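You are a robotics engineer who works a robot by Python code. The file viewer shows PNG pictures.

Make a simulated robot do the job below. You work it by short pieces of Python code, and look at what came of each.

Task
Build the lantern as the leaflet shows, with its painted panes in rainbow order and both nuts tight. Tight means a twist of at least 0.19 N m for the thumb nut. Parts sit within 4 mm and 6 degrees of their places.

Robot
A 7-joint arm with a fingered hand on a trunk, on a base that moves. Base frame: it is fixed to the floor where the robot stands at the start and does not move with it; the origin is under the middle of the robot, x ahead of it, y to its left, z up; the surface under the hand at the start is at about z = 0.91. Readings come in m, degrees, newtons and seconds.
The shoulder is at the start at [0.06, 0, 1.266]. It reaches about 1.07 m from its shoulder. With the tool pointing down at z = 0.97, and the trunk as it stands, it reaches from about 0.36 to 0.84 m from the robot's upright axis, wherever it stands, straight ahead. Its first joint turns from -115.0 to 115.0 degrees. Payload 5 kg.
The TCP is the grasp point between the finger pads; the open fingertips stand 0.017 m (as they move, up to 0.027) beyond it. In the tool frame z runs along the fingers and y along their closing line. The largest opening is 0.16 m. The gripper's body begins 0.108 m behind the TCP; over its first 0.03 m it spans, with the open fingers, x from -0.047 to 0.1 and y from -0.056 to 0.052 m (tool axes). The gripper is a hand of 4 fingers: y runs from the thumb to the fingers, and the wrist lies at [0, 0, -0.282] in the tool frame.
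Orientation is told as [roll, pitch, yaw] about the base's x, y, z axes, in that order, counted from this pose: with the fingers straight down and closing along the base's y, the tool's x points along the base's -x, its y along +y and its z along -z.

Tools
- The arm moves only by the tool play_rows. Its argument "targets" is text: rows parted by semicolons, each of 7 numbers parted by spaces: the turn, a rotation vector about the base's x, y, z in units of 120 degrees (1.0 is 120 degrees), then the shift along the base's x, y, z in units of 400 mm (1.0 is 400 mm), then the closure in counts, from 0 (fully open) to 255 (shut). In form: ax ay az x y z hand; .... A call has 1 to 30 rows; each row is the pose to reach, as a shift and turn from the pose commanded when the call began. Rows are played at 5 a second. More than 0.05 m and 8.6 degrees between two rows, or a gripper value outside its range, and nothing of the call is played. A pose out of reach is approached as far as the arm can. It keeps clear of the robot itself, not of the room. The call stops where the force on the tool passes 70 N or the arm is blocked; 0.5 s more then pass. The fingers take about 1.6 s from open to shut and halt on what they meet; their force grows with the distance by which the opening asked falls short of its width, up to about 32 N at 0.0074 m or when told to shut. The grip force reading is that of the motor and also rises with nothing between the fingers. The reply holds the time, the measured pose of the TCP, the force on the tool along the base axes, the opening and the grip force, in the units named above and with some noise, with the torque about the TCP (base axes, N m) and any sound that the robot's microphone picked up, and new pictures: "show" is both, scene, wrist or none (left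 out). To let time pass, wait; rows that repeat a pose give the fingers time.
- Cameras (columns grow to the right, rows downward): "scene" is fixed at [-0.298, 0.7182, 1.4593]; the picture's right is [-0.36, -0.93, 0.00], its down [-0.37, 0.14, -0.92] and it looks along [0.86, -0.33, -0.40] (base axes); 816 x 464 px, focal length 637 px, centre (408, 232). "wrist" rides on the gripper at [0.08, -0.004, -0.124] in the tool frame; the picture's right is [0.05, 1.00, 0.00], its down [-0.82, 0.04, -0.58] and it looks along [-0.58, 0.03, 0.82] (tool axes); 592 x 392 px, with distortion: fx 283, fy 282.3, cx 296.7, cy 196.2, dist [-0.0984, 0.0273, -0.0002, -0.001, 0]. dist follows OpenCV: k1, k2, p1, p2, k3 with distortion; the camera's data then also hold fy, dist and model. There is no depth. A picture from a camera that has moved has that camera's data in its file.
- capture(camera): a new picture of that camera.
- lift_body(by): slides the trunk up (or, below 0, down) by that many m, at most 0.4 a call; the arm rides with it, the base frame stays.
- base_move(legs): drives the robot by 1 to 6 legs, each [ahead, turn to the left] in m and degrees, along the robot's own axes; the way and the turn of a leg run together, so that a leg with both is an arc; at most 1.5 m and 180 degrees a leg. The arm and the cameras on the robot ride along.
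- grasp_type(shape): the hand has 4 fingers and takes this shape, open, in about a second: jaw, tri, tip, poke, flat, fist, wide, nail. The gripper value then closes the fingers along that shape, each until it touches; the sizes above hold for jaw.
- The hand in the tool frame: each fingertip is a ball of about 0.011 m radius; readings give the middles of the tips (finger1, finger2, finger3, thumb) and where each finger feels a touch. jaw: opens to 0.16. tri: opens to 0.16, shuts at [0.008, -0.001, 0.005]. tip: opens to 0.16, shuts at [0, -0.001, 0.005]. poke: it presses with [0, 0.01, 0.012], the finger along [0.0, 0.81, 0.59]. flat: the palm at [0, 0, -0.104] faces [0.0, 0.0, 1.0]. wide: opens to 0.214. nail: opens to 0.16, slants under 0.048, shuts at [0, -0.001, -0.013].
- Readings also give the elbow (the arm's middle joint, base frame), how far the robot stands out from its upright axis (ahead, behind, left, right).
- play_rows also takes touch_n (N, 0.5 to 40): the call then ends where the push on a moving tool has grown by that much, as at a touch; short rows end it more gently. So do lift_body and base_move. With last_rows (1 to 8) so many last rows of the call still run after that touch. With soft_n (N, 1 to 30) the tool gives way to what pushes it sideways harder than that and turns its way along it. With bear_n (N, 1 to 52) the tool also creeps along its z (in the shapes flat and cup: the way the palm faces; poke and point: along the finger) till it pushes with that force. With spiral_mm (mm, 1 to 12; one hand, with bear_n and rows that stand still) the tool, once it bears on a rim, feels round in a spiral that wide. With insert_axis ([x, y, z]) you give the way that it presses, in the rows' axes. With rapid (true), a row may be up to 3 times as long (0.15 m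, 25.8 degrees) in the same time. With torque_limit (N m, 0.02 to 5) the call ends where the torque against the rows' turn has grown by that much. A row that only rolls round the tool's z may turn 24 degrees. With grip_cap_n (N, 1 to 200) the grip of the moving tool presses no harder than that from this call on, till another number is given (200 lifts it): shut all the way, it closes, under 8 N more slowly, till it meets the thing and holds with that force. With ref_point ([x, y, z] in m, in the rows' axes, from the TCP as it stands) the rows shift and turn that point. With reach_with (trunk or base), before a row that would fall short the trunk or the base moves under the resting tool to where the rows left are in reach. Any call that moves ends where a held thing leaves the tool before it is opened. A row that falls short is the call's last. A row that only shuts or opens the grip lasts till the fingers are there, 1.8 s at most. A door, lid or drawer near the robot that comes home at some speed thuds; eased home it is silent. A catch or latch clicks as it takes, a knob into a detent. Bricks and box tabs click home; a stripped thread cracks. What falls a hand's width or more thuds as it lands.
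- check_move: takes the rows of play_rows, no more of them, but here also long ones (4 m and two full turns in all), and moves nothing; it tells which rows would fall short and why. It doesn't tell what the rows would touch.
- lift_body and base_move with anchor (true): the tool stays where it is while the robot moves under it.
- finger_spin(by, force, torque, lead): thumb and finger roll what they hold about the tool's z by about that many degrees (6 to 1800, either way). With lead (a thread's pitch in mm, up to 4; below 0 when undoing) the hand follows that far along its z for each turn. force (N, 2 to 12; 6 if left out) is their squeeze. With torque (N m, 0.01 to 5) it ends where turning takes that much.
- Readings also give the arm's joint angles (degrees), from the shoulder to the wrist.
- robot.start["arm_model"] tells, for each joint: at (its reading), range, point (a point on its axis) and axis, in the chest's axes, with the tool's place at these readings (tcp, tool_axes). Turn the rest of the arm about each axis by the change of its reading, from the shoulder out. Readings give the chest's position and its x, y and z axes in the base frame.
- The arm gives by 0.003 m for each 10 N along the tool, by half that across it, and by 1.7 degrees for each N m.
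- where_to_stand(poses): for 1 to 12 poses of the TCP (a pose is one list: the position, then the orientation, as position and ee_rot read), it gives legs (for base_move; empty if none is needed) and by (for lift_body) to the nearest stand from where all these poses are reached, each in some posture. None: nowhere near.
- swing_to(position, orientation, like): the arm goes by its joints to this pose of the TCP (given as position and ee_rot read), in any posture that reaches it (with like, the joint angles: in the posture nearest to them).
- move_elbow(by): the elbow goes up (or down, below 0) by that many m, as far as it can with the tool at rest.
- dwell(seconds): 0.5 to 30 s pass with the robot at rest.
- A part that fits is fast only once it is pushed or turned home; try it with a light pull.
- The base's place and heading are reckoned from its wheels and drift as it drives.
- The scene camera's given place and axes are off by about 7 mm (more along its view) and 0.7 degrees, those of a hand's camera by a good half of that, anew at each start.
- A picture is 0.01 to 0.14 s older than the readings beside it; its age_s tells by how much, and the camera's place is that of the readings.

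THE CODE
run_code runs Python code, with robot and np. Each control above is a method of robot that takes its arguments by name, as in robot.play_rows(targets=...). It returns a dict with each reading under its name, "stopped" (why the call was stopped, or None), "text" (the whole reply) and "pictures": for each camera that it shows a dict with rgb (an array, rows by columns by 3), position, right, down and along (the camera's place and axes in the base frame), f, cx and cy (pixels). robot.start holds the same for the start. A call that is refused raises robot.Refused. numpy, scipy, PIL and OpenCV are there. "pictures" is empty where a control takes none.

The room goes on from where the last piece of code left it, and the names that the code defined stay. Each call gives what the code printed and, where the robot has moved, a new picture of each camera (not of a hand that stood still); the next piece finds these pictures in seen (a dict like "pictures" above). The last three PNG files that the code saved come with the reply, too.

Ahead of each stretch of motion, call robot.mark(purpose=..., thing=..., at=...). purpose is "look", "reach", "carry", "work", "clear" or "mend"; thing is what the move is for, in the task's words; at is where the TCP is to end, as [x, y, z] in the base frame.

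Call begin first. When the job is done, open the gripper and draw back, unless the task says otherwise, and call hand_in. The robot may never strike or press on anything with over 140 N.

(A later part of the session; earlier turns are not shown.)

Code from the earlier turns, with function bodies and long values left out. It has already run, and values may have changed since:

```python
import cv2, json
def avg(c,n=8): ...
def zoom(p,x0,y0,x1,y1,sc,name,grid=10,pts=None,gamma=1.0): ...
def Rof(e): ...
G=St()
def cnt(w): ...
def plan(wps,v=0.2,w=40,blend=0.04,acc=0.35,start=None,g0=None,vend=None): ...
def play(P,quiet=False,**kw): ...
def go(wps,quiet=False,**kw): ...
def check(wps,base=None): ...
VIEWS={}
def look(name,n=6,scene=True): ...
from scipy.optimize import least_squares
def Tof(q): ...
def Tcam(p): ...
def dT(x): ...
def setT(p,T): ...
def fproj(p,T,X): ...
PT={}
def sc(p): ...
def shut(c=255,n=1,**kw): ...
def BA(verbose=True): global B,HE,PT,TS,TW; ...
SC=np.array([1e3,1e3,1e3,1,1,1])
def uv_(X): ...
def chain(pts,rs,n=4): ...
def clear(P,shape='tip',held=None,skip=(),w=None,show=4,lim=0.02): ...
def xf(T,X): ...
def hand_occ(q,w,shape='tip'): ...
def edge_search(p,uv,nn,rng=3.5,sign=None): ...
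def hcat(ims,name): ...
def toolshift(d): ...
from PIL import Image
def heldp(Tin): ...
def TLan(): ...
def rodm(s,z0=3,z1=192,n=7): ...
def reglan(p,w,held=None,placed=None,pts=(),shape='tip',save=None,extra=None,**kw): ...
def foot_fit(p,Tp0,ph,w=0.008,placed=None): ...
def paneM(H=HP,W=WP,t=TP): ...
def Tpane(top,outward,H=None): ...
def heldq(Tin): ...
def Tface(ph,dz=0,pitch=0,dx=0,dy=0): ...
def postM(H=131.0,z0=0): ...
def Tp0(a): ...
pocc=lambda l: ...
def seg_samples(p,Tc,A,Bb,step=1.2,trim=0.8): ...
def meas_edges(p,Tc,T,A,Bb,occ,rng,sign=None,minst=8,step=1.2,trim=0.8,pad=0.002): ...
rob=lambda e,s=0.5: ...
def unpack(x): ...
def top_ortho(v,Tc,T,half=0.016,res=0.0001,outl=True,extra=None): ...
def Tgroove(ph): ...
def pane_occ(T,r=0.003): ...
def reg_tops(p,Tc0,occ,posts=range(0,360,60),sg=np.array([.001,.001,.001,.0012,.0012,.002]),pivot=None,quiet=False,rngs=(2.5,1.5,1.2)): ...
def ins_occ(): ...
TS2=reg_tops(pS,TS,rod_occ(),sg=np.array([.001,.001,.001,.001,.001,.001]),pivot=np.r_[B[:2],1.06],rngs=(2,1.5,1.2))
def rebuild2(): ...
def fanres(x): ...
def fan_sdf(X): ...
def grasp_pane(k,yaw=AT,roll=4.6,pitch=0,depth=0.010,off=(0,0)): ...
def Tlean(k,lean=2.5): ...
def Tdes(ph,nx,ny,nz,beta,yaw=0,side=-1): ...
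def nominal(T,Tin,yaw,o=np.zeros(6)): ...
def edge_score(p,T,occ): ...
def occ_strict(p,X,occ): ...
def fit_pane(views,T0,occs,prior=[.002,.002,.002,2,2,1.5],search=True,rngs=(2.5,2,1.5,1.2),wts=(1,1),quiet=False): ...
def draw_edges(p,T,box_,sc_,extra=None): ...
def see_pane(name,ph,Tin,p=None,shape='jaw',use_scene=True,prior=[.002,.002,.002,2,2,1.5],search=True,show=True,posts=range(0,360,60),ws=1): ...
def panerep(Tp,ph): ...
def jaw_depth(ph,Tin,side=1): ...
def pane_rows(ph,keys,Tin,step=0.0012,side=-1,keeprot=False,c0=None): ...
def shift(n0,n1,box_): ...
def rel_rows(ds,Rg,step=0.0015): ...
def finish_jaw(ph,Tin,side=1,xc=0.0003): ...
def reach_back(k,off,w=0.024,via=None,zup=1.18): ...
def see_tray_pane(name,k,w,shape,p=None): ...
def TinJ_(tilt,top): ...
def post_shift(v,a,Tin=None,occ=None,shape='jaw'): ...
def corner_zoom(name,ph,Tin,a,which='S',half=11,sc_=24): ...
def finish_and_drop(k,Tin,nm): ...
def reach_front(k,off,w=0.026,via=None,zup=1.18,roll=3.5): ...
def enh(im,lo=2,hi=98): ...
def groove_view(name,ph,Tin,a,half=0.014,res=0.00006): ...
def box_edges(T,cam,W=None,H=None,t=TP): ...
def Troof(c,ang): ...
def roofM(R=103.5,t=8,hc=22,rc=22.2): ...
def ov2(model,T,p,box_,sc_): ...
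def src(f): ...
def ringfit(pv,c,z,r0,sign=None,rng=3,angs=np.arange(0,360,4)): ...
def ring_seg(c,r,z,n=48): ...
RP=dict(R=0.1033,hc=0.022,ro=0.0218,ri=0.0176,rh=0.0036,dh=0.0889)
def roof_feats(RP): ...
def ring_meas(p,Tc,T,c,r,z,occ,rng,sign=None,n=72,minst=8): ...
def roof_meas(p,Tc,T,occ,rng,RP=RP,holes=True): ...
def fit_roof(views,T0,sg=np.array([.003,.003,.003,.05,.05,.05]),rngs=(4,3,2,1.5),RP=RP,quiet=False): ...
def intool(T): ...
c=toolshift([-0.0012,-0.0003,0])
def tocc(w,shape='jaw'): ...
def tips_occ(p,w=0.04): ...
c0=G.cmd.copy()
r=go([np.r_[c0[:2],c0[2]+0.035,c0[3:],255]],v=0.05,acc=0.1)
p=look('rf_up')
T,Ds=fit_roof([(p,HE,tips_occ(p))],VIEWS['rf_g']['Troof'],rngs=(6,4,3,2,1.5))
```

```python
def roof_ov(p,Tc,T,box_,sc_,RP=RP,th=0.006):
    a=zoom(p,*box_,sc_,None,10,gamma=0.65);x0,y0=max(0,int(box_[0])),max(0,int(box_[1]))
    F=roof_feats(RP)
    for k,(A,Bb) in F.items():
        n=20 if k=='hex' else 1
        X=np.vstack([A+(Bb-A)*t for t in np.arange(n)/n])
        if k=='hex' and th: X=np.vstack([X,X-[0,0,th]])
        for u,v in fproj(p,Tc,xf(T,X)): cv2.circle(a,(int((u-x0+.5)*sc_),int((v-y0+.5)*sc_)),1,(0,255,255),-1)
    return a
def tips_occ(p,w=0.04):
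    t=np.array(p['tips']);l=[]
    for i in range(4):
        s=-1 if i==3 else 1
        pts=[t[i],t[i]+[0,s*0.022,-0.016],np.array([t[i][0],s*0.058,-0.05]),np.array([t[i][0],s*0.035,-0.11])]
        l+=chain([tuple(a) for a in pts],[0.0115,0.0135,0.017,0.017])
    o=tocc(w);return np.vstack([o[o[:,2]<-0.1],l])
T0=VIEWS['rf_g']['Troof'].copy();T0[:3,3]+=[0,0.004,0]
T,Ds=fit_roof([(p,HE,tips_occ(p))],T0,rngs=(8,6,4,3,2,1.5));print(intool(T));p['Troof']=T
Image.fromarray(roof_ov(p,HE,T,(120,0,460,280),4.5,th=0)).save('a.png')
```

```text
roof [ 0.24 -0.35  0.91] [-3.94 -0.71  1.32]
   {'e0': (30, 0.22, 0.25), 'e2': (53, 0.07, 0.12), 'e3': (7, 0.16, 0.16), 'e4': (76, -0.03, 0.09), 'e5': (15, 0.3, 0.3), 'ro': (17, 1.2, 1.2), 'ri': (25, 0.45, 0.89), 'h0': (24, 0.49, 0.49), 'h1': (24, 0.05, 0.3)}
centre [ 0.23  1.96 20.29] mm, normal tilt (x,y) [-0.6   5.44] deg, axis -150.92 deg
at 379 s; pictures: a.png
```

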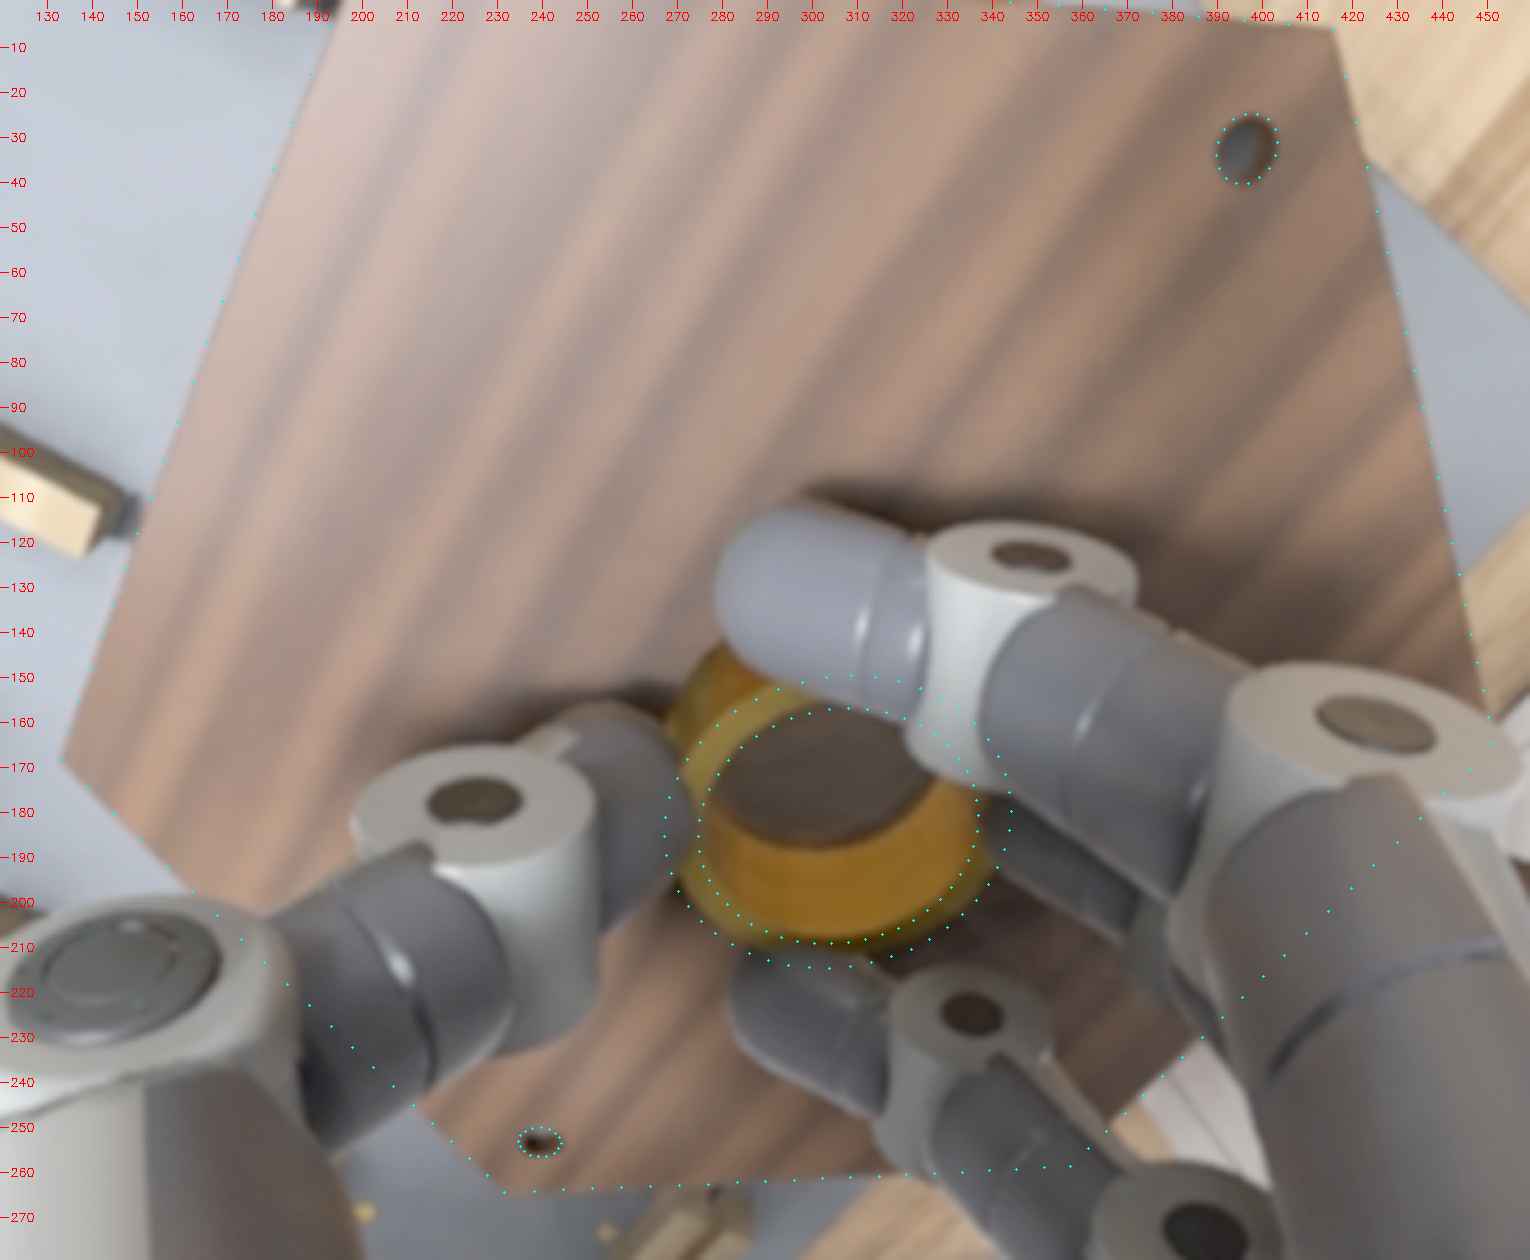

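```python
def roof_pts(RP,k,X0,RP0):
    X=X0.copy()
    if k[0]=='e': X[:,:2]*=RP['R']/RP0['R']
    elif k in('ro','ri'): X[:,:2]*=RP[k]/RP0[k];X[:,2]=RP['hc']
    else:
        s=1 if k=='h0' else -1;X[:,:2]=(X[:,:2]-[s*RP0['dh'],0])*RP['rh']/RP0['rh']+[s*RP['dh'],0]
    return X
ks=['rf_at','rf_g0'];keys=['R','hc','ro','ri','rh']
RPc=dict(RP);RPc['dh']=0.0890
Ts=[VIEWS[k]['Troof'] for k in ks]
for it in range(3):
    Ds=[roof_meas(VIEWS[k],HE,T,tips_occ(VIEWS[k]),2,RPc) for k,T in zip(ks,Ts)]
    def res(x,det=False):
        R_=dict(RPc);R_.update(zip(keys,x[:5]));out=[];dd=[]
        for i,(k,D) in enumerate(zip(ks,Ds)):
            T=Ts[i]@dT(x[5+6*i:11+6*i]);q=VIEWS[k]
            n=Rof(q['true'][3:])@T[:3,2];out.append(np.degrees(n[:2])/0.3)
            for f,m in D.items():
                e=((fproj(q,HE,xf(T,roof_pts(R_,f,m[0],RPc)))-m[1])*m[2]).sum(1);out.append(rob(e)*m[3]/0.7);dd.append((f,len(e),round(float(np.median(e)),2),round(float(np.median(np.abs(e))),2)))
        return dd if det else np.concatenate(out)
    x0=np.r_[[RPc[k] for k in keys],np.zeros(6*len(ks))]
    s=least_squares(res,x0,x_scale=np.r_[[1e-3]*5,[1e-3,1e-3,1e-3,.01,.01,.01]*len(ks)])
    dd=res(s.x,True);RPc=dict(RPc);RPc.update(zip(keys,s.x[:5]));Ts=[T@dT(s.x[5+6*i:11+6*i]) for i,T in enumerate(Ts)]
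print({k:round(v*1e3,2) for k,v in RPc.items()});print(dd)
for k,T in zip(ks,Ts):
    Tw=Tof(VIEWS[k]['true'])@T;print(intool(T),'| world',intool(Tw))
q=VIEWS['rf_g0']
Image.fromarray(roof_ov(q,HE,Ts[1],(120,0,460,280),4.5,RPc,th=0)).save('a.png')
```

```text
{'R': np.float64(104.12), 'hc': np.float64(20.78), 'ro': np.float64(22.09), 'ri': np.float64(17.7), 'rh': np.float64(3.64), 'dh': 89.0}
[('e0', 44, -0.04, 0.06), ('e2', 46, 0.11, 0.12), ('e4', 59, -0.2, 0.56), ('e5', 17, 0.12, 0.17), ('ro', 72, 0.02, 0.11), ('ri', 61, -0.03, 0.14), ('h0', 24, 0.5, 0.5), ('h1', 24, -0.23, 0.23), ('e0', 48, 0.03, 0.09), ('e1', 8, -0.3, 0.3), ('e2', 41, 0.02, 0.1), ('e3', 38, 0.2, 0.2), ('e4', 73, -0.16, 0.44), ('e5', 6, 0.17, 0.17), ('ro', 72, 0.05, 0.11), ('ri', 64, -0.01, 0.11), ('h0', 24, 0.49, 0.49), ('h1', 24, -0.17, 0.18)]
centre [ 2.52 -0.39 53.78] mm, normal tilt (x,y) [ 0.29 -0.25] deg, axis -150.09 deg | world centre [562.1  378.74 939.22] mm, normal tilt (x,y) [-0.05  0.14] deg, axis -66.05 deg
centre [-2.64 -2.32 21.38] mm, normal tilt (x,y) [0.32 1.71] deg, axis -149.61 deg | world centre [561.1  378.51 938.86] mm, normal tilt (x,y) [-0.08  0.28] deg, axis -65.73 deg
at 379 s; pictures: a.png
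```

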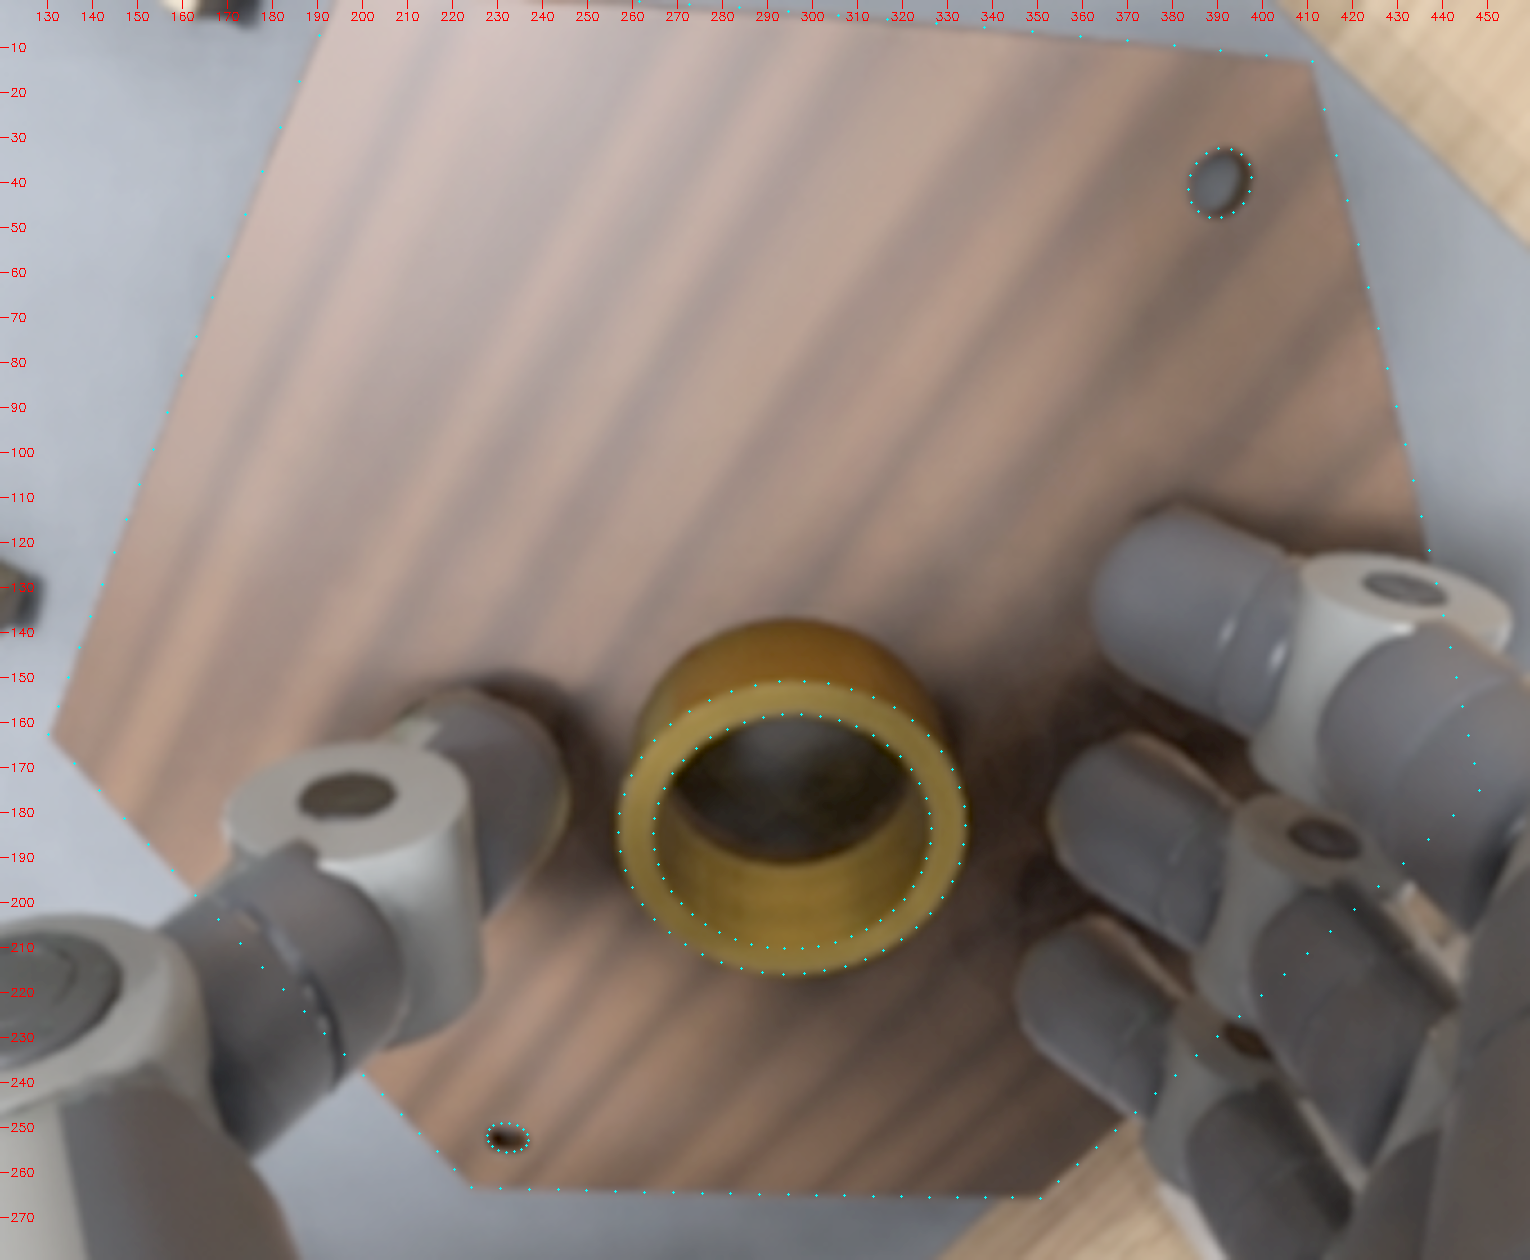

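```python
RP=dict(RPc)
p=VIEWS['rf_up']
def tips_occ(p,w=0.04):
    t=np.array(p['tips']);l=[]
    for i in range(4):
        s=-1 if i==3 else 1
        pts=[t[i],t[i]+[0,s*0.024,-0.018],np.array([t[i][0],s*0.052,-0.052]),np.array([t[i][0],s*0.035,-0.11])]
        l+=chain([tuple(a) for a in pts],[0.010,0.0125,0.016,0.016])
    o=tocc(w);return np.vstack([o[o[:,2]<-0.1],l])
T0=p['Troof']@dT([0,0,-0.001,0,0,0])
T,Ds=fit_roof([(p,HE,tips_occ(p))],T0,rngs=(4,3,2,1.5),RP=RP);print(intool(T));p['Troof']=T
a=roof_ov(p,HE,T,(120,0,460,280),4.5,RP,th=0)
for m in Ds[0].values():
    for u,v in m[1]: cv2.circle(a,(int((u-120+.5)*4.5),int((v+.5)*4.5)),1,(255,0,0),-1)
Image.fromarray(a).save('a.png')
S0=VIEWS['rf_at']['S'];S1=p['S']
Tw0=Tof(VIEWS['rf_at']['true'])@Ts[0]
Tw1=Tof(p['tcp']+(VIEWS['rf_g0']['true']-VIEWS['rf_g0']['tcp']))@T
Tsc=Tcam(sc(S0))
hcat([roof_ov(S0,Tsc,Tw0,(340,255,490,350),6,RP),roof_ov(S1,Tsc,Tw1,(340,255,490,350),6,RP)],'b.png')
```

```text
roof [ 0.15  0.61 -0.21] [-0.4  -0.37 -0.05]
   {'e0': (31, 0.06, 0.1), 'e2': (57, -0.05, 0.09), 'e3': (4, -0.23, 0.23), 'e4': (75, 0.06, 0.12), 'e5': (14, -0.06, 0.06), 'ro': (21, 0.29, 0.29), 'ri': (31, -0.21, 0.25), 'h0': (24, 0.46, 0.46), 'h1': (24, 0.12, 0.28)}
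centre [-0.19  2.3  21.55] mm, normal tilt (x,y) [-0.47  5.97] deg, axis -150.90 deg
at 379 s; pictures: a.png, b.png
```

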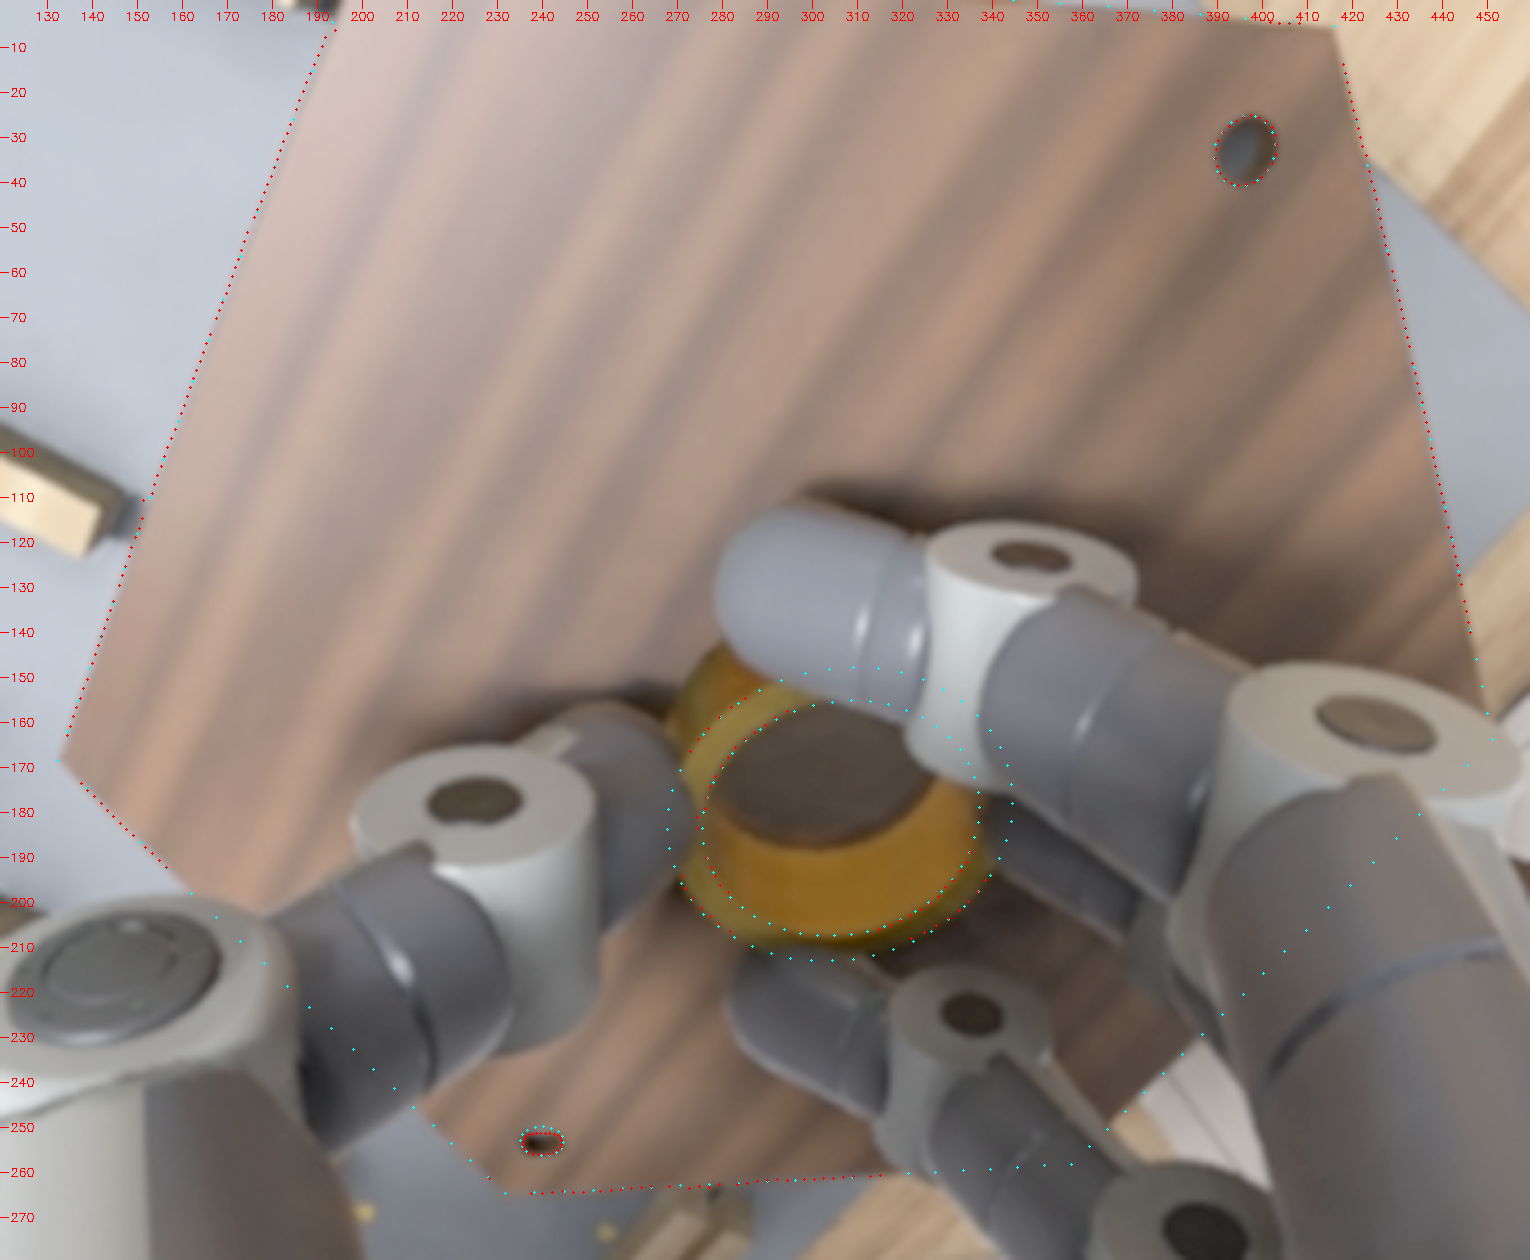

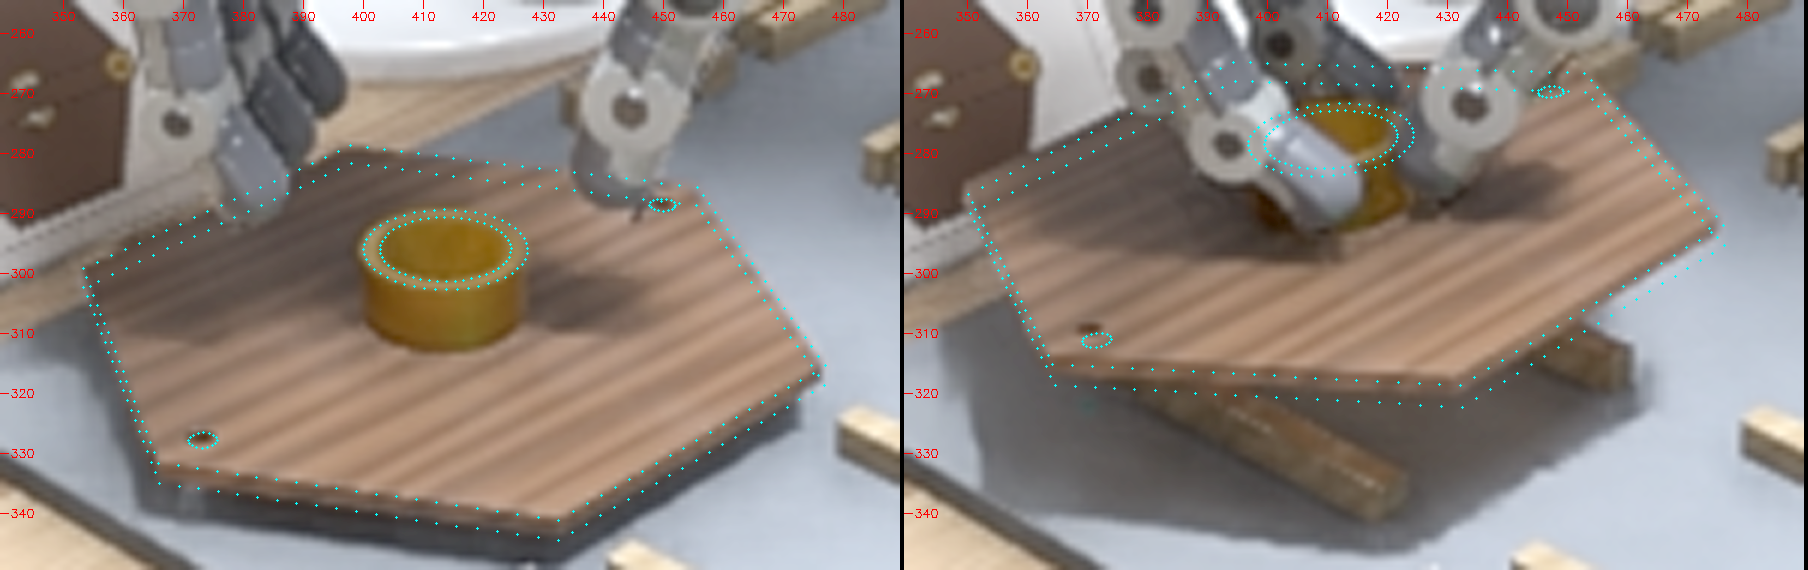

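```python
TinR=VIEWS['rf_up']['Troof'].copy()
print('lantern uv',uv_(B[:3]),'left rod',uv_(PT['rt180']))
for k in('vi_a','vi_b','vi_c','bl_a','bl_b','ye_a','gr_a','re_a','or_a'):
    q=VIEWS[k]
    if 'true' in q: print(k,q['cmd'].round(3),'true-cmd',((q['true']-q['cmd'])*SC).round(2),'true-tcp',((q['true']-q['tcp'])*SC).round(2))
Tdes=Troof([B[0],B[1],B[7]+0.006+0.010],B[3])
qd=nominal(Tdes,TinR,-32);print(qd)
ey=Rof(qd[3:])[:,1].copy();ey[2]=0;ey/=np.linalg.norm(ey)
p=VIEWS['rf_up']
for off in(0,0.015,0.02,0.025,0.03):
    q=qd.copy();q[:3]-=ey*off
    Tc=Tof(q)@HE
    print(off,fproj(p,Tc,np.array([PT['rt180'],PT['rt180']-[0,0,0.01],PT['rt180']-[0,0,0.02],PT['rt0']])).round(0).tolist())
S0=VIEWS['rf_at']['S']
for nm,Tc in(('TS2',TS2),('sc',Tcam(sc(S0)))):
    print(nm,fproj(S0,Tc,np.array([PT['rt180'],PT['rt0']])).round(2))
hcat([zoom(S0,150,295,180,345,16,None,5,pts=fproj(S0,TS2,PT['rt180'])),zoom(S0,285,240,315,290,16,None,5,pts=fproj(S0,TS2,PT['rt0']))],'a.png')
```

```text
lantern uv [0.45  0.617 0.931] left rod [0.538 0.612 1.138]
vi_a [ 0.366  0.602  1.195  6.5   -4.    -1.791] true-cmd [ 0.78  1.02 -0.07 -0.1  -0.06 -0.16] true-tcp [ 2.64  0.73 -0.44 -0.   -0.06  0.04]
vi_b [ 0.363  0.601  1.191  6.702 -5.416 -1.185] true-cmd [ 3.26  1.17 -0.21 -0.1  -0.02 -0.35] true-tcp [ 1.77  0.36 -0.3   0.   -0.03 -0.04]
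vi_c [ 0.361  0.601  1.191  6.702 -5.416 -1.185] true-cmd [ 2.72  0.33  0.45 -0.   -0.02 -0.44] true-tcp [ 1.61  0.18 -0.04 -0.   -0.03 -0.03]
bl_a [  0.318   0.642   1.195   6.8    -4.    -61.891] true-cmd [ 2.38  1.41 -1.64 -0.3   0.01 -0.06] true-tcp [ 1.32  0.59 -2.45 -0.    0.01 -0.05]
bl_b [  0.316   0.641   1.192   6.987  -3.994 -62.598] true-cmd [ 2.32 -0.01 -0.73 -0.49  0.15  0.15] true-tcp [ 1.82 -0.47 -0.71  0.   -0.04 -0.05]
ye_a [   0.386    0.725    1.196    7.      -4.    -182.876] true-cmd [-0.37 -0.55 -2.15 -0.11  0.1   0.07] true-tcp [-0.81  0.72 -1.23 -0.01  0.   -0.01]
gr_a [   0.328    0.702    1.196    5.8     -4.    -122.975] true-cmd [ 1.19 -0.95 -2.64 -0.29  0.1  -0.06] true-tcp [ 0.84  0.25 -2.28  0.01 -0.   -0.04]
re_a [ 0.424  0.624  1.196  5.5   -4.    57.393] true-cmd [ 2.03  1.   -3.34  0.18  0.06  0.26] true-tcp [ 0.97  3.02 -1.52 -0.02 -0.04  0.05]
or_a [  0.432   0.694   1.194   1.903  -0.279 -62.659] true-cmd [ 1.29 -2.4   0.54  0.03  0.27 -0.03] true-tcp [ 1.61 -0.16 -1.28  0.03 -0.01  0.01]
[  0.37433463   0.66026245   1.17548592   5.97980461  -0.47150577
 -33.27506788]
0 [[385.0, 31.0], [378.0, 29.0], [373.0, 28.0], [241.0, 239.0]]
0.015 [[409.0, 33.0], [402.0, 31.0], [395.0, 30.0], [259.0, 238.0]]
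0.02 [[417.0, 34.0], [410.0, 32.0], [403.0, 30.0], [266.0, 238.0]]
0.025 [[425.0, 34.0], [417.0, 33.0], [410.0, 31.0], [272.0, 238.0]]
0.03 [[433.0, 35.0], [425.0, 33.0], [417.0, 32.0], [278.0, 238.0]]
TS2 [[162.44 305.76]
 [299.01 250.28]]
sc [[163.   305.24]
 [299.27 249.97]]
at 379 s; pictures: a.png
```

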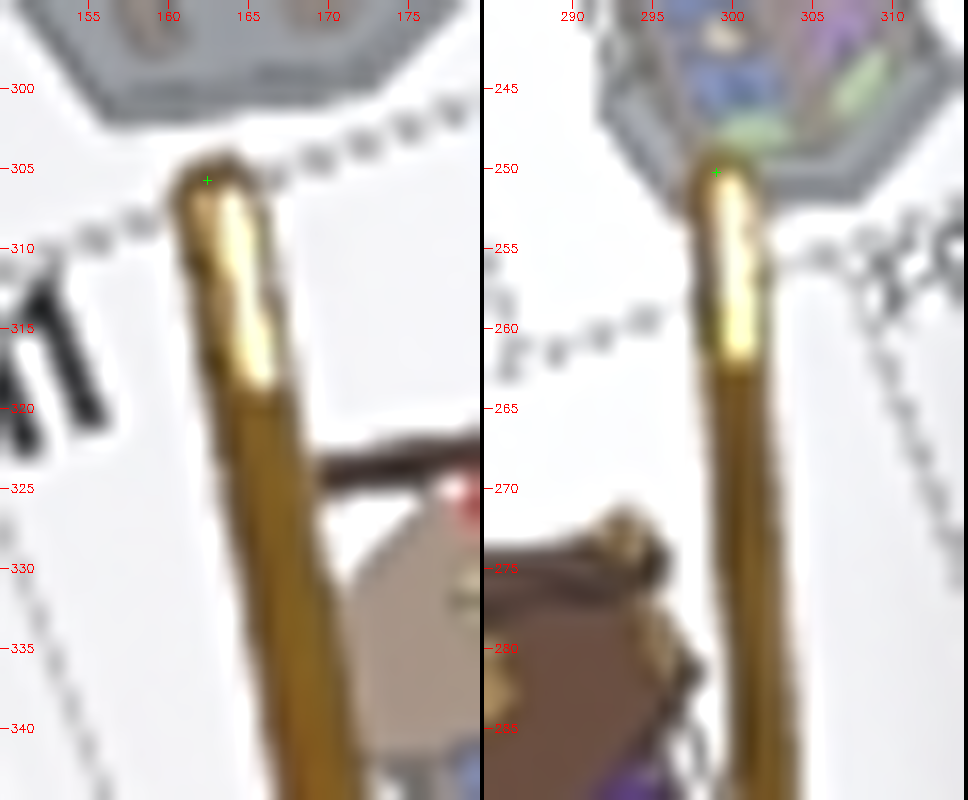

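```python
o_l=np.array([0.002,0.0005,-0.001,-0.2,0,-0.1])
qpre=qd.copy();qpre[:3]-=ey*0.030;cpre=qpre-o_l
W=[np.r_[0.55,0.392,1.11,4,-0.3,-34.5,255],np.r_[0.475,0.475,1.198,cpre[3:],255],np.r_[cpre[0]+0.008,cpre[1]-0.025,1.192,cpre[3:],255],np.r_[cpre,255]]
P=plan(W,v=0.15,w=30,acc=0.2,blend=[0.05,0.05,0.015])
def roof_clear(P,Tin):
    D=[a+(b-a)*t for a,b in zip(P[:-1],P[1:]) for t in(0,.25,.5,.75)]+[P[-1]];best=9
    for q in D:
        Ti=np.linalg.inv(Tof(q[:6]+o_l)@Tin)
        X=xf(Ti,np.array([np.r_[PT[k][:2],z] for k in('rt0','rt180') for z in np.arange(1.0,1.139,0.002)]))
        d=np.hypot(np.maximum(np.hypot(X[:,0],X[:,1])-0.105,0),np.maximum(np.abs(X[:,2]+0.003)-0.003,0));best=min(best,d.min())
    return best
print(len(P),roof_clear(P,TinR));clear(P,'jaw',w=0.04,skip=('lid',),lim=0.05);check(W)
assert roof_clear(P,TinR)>0.008
r=play(P)
p=look('rf_a')
T,Ds=fit_roof([(p,HE,tips_occ(p))],TinR,rngs=(4,3,2,1.5),RP=RP);print(intool(T));p['Troof']=T
Tw=Tof(p['tcp']);pv=setT(p,Tw@HE)
zoom(p,370,0,470,70,14,'a.png',5,pts=fproj(p,Tw@HE,PT['rt180']),gamma=0.8)
Image.fromarray(roof_ov(p['S'],TS2,Tw@T,(130,200,360,360),6,RP)).save('b.png')
```

```text
19 0.010294570241089492
clear(19 rows): ['thumb-chim 21.6@0', 'f2-chim 22.3@0', 'f3-chim 26.3@0', 'f1-chim 28.4@0']
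every row is in reach
fingertips at the last pose, as now bent (base frame): [[0.33, 0.649, 1.174], [0.375, 0.662, 1.172], [0.382, 0.619, 1.174], [0.343, 0.614, 1.171]]
time 383.6 | position [0.3556, 0.6356, 1.1752] | ee_rot [6.0, -0.3, -33.2] | force [0.0, -0.2, -0.8] | torque [0.01, -0.03, 0.0] | grip_width 0.0181 | finger_force 23.6 | stop None
    fingertips: [[0.0303, -0.0036, 0.0025], [0.0002, 0.0322, 0.0069], [-0.0301, -0.0001, 0.0046], [-0.0001, -0.0262, 0.0024]]
    touch: [[0.0214, -0.0021, 0.0019], [0.0004, 0.0241, 0.0068], [-0.0222, 0.01, 0.0039], [-0.0012, -0.0167, 0.004]]
    joint angles: [18.1, 33.4, 63.1, 99.5, -56.7, 73.7, 14.9]
    joints allow a turn about the tool's z of: [170.0, -190.0]
    meas-cmd [-0.3   0.93 -1.29 -0.18  0.17 -0.02]
roof [-1.    0.04 -0.29] [-1.57  1.65  0.56]
   {'e0': (30, -0.04, 0.06), 'e2': (50, 0.02, 0.1), 'e4': (75, 0.02, 0.14), 'e5': (16, 0.04, 0.07), 'ro': (21, -0.04, 0.3), 'ri': (29, -0.43, 0.49), 'h0': (24, 0.51, 0.51), 'h1': (22, -0.14, 0.15)}
centre [ 0.67  2.8  21.89] mm, normal tilt (x,y) [-2.67  6.54] deg, axis -151.28 deg
at 384 s; pictures: scene, wrist, a.png, b.png
```

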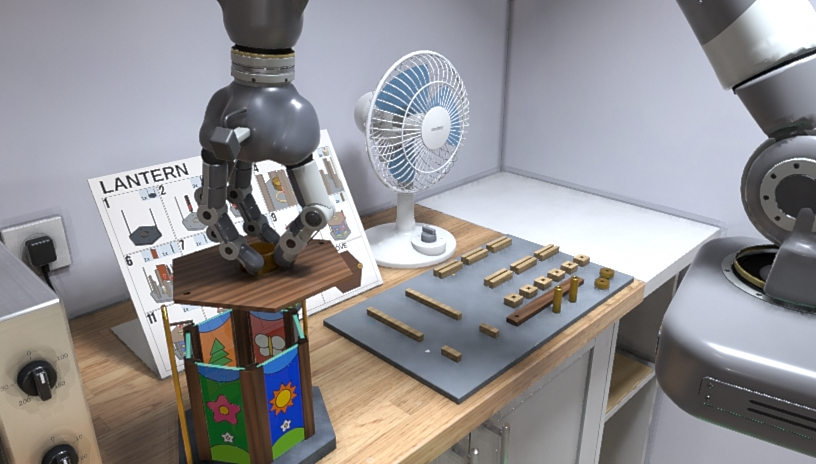

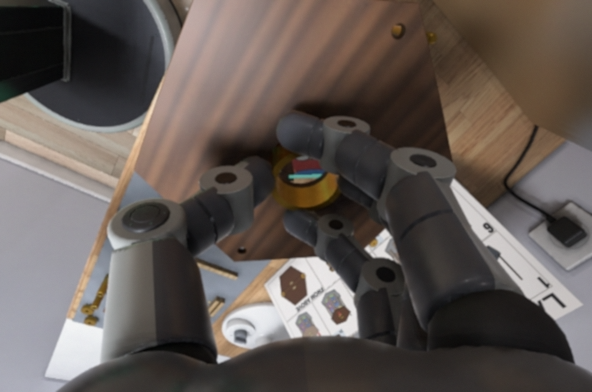

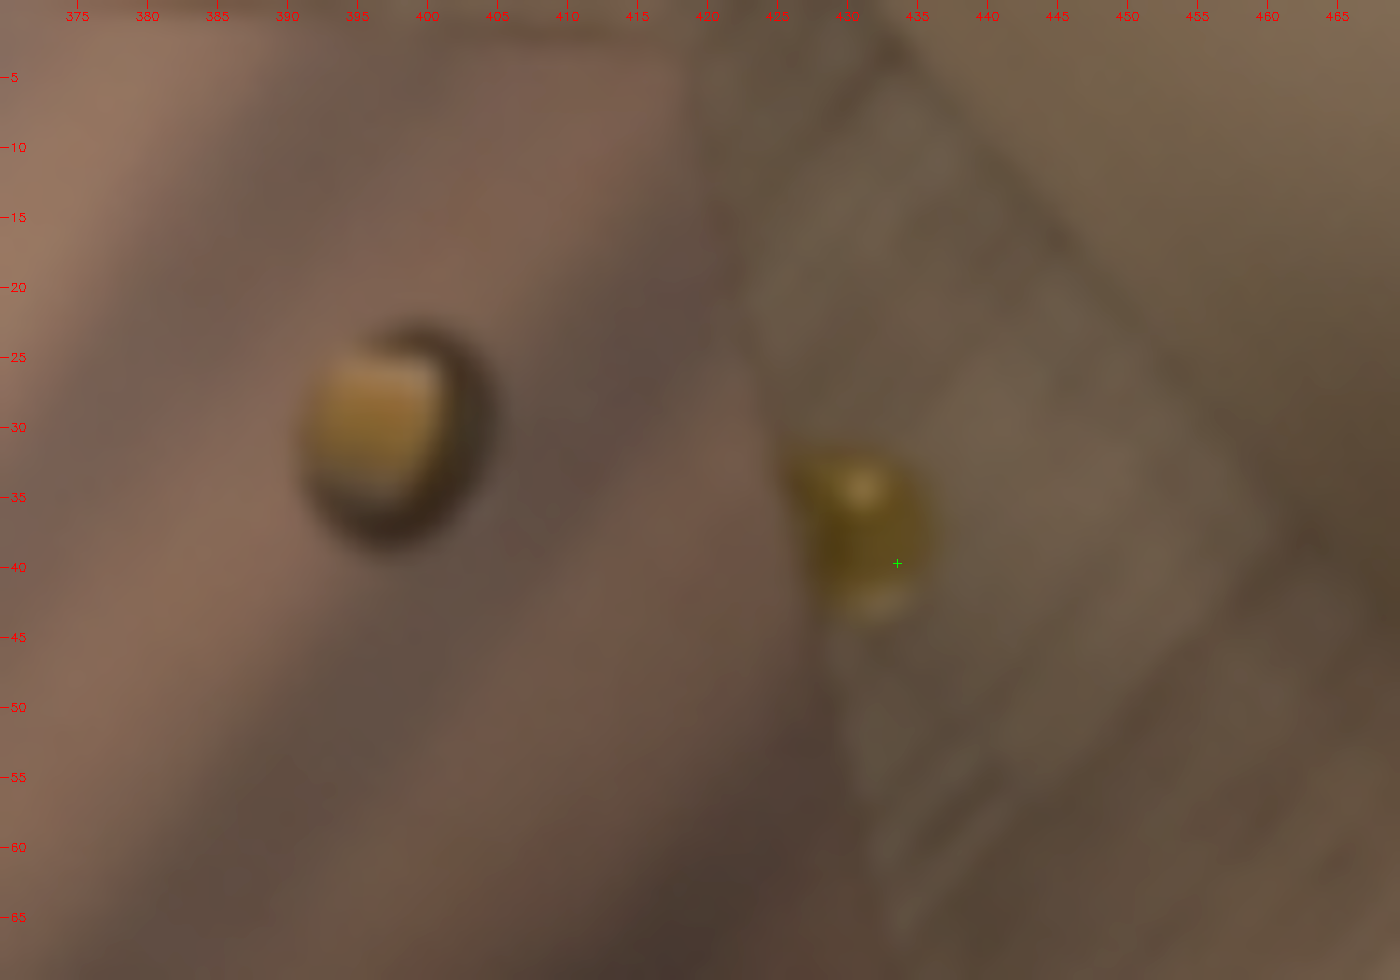

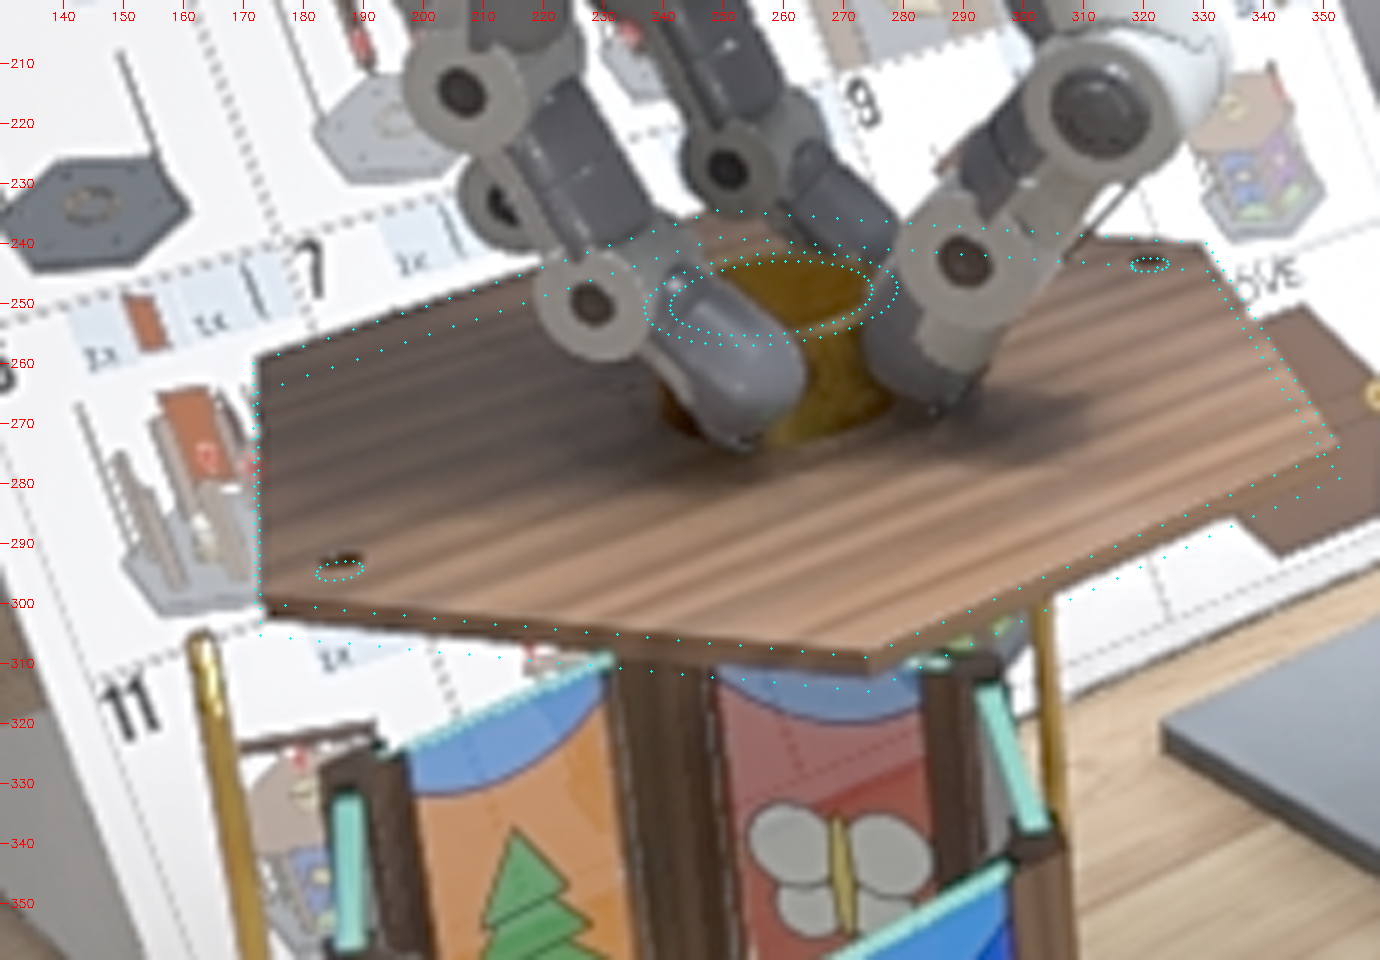

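```python
p2=look('rf_a2')
T2,Ds=fit_roof([(p2,HE,tips_occ(p2))],VIEWS['rf_a']['Troof'],rngs=(3,2,1.5),RP=RP);print(intool(T2));p2['Troof']=T2
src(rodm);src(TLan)
# rod centre lines in the scene picture (empty lantern)
S0=VIEWS['rf_at']['S'];g=S0['rgb'].astype(float)
for k,rows in(('rt180',range(308,345,3)),('rt0',range(254,300,3))):
    X=np.array([PT[k]-[0,0,z] for z in np.linspace(-0.005,0.08,60)]);uv=fproj(S0,TS2,X);out=[]
    for v in rows:
        u=np.interp(v,uv[:,1],uv[:,0])
        o1,s1=edge_search(S0,np.array([[u-2.3,v]]),np.array([[-1.,0]]),2,sign=[0,0,1]);o2,s2=edge_search(S0,np.array([[u+3,v]]),np.array([[1.,0]]),2,sign=[0,0,1])
        l,r_=u-2.3-o1[0],u+3+o2[0];out.append((v,round((l+r_)/2-u,2),round(r_-l,1)))
    print(k,out)
im=enh(zoom(p2,412,20,452,56,24,None,0),1,99.5)
b=zoom(p2,412,20,452,56,24,None,2);f=cv2.resize(p2['rgb'][20:56,412:452].astype(np.float32),None,fx=24,fy=24,interpolation=cv2.INTER_CUBIC)
sat=enh(np.repeat(((f[...,0]+f[...,1])/2-f[...,2])[...,None]/(f.sum(2)[...,None]+1),3,2),0.5,99.5)
hcat([b,sat],'a.png')
```

```text
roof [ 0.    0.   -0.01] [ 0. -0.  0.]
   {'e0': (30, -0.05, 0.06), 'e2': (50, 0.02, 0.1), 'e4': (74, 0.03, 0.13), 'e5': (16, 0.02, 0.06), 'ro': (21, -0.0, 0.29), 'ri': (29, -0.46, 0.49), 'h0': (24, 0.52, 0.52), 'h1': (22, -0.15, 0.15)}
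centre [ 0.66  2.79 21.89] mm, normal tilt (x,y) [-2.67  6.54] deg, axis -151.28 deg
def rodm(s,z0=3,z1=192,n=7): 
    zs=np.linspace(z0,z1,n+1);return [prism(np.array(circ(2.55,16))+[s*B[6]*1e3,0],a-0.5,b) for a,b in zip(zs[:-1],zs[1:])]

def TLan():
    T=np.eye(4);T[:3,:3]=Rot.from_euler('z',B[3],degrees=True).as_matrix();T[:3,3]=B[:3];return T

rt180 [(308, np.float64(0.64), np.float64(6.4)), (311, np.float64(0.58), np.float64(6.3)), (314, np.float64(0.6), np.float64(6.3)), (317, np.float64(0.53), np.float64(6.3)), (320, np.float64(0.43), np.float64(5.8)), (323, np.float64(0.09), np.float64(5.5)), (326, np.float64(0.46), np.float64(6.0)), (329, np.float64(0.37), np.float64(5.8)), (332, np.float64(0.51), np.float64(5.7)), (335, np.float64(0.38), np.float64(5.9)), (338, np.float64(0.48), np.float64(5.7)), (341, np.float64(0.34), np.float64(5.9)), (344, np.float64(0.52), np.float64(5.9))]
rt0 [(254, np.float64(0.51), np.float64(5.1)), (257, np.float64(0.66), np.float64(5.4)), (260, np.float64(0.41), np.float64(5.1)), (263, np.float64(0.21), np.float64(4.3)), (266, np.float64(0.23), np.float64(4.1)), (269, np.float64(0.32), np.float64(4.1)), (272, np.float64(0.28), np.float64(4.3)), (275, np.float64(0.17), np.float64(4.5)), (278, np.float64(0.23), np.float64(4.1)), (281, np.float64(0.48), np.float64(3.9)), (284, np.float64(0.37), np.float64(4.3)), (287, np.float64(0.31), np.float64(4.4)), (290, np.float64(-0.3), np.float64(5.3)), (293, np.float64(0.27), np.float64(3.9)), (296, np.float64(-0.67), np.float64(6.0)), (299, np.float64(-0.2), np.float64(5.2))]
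at 384 s; pictures: a.png
```

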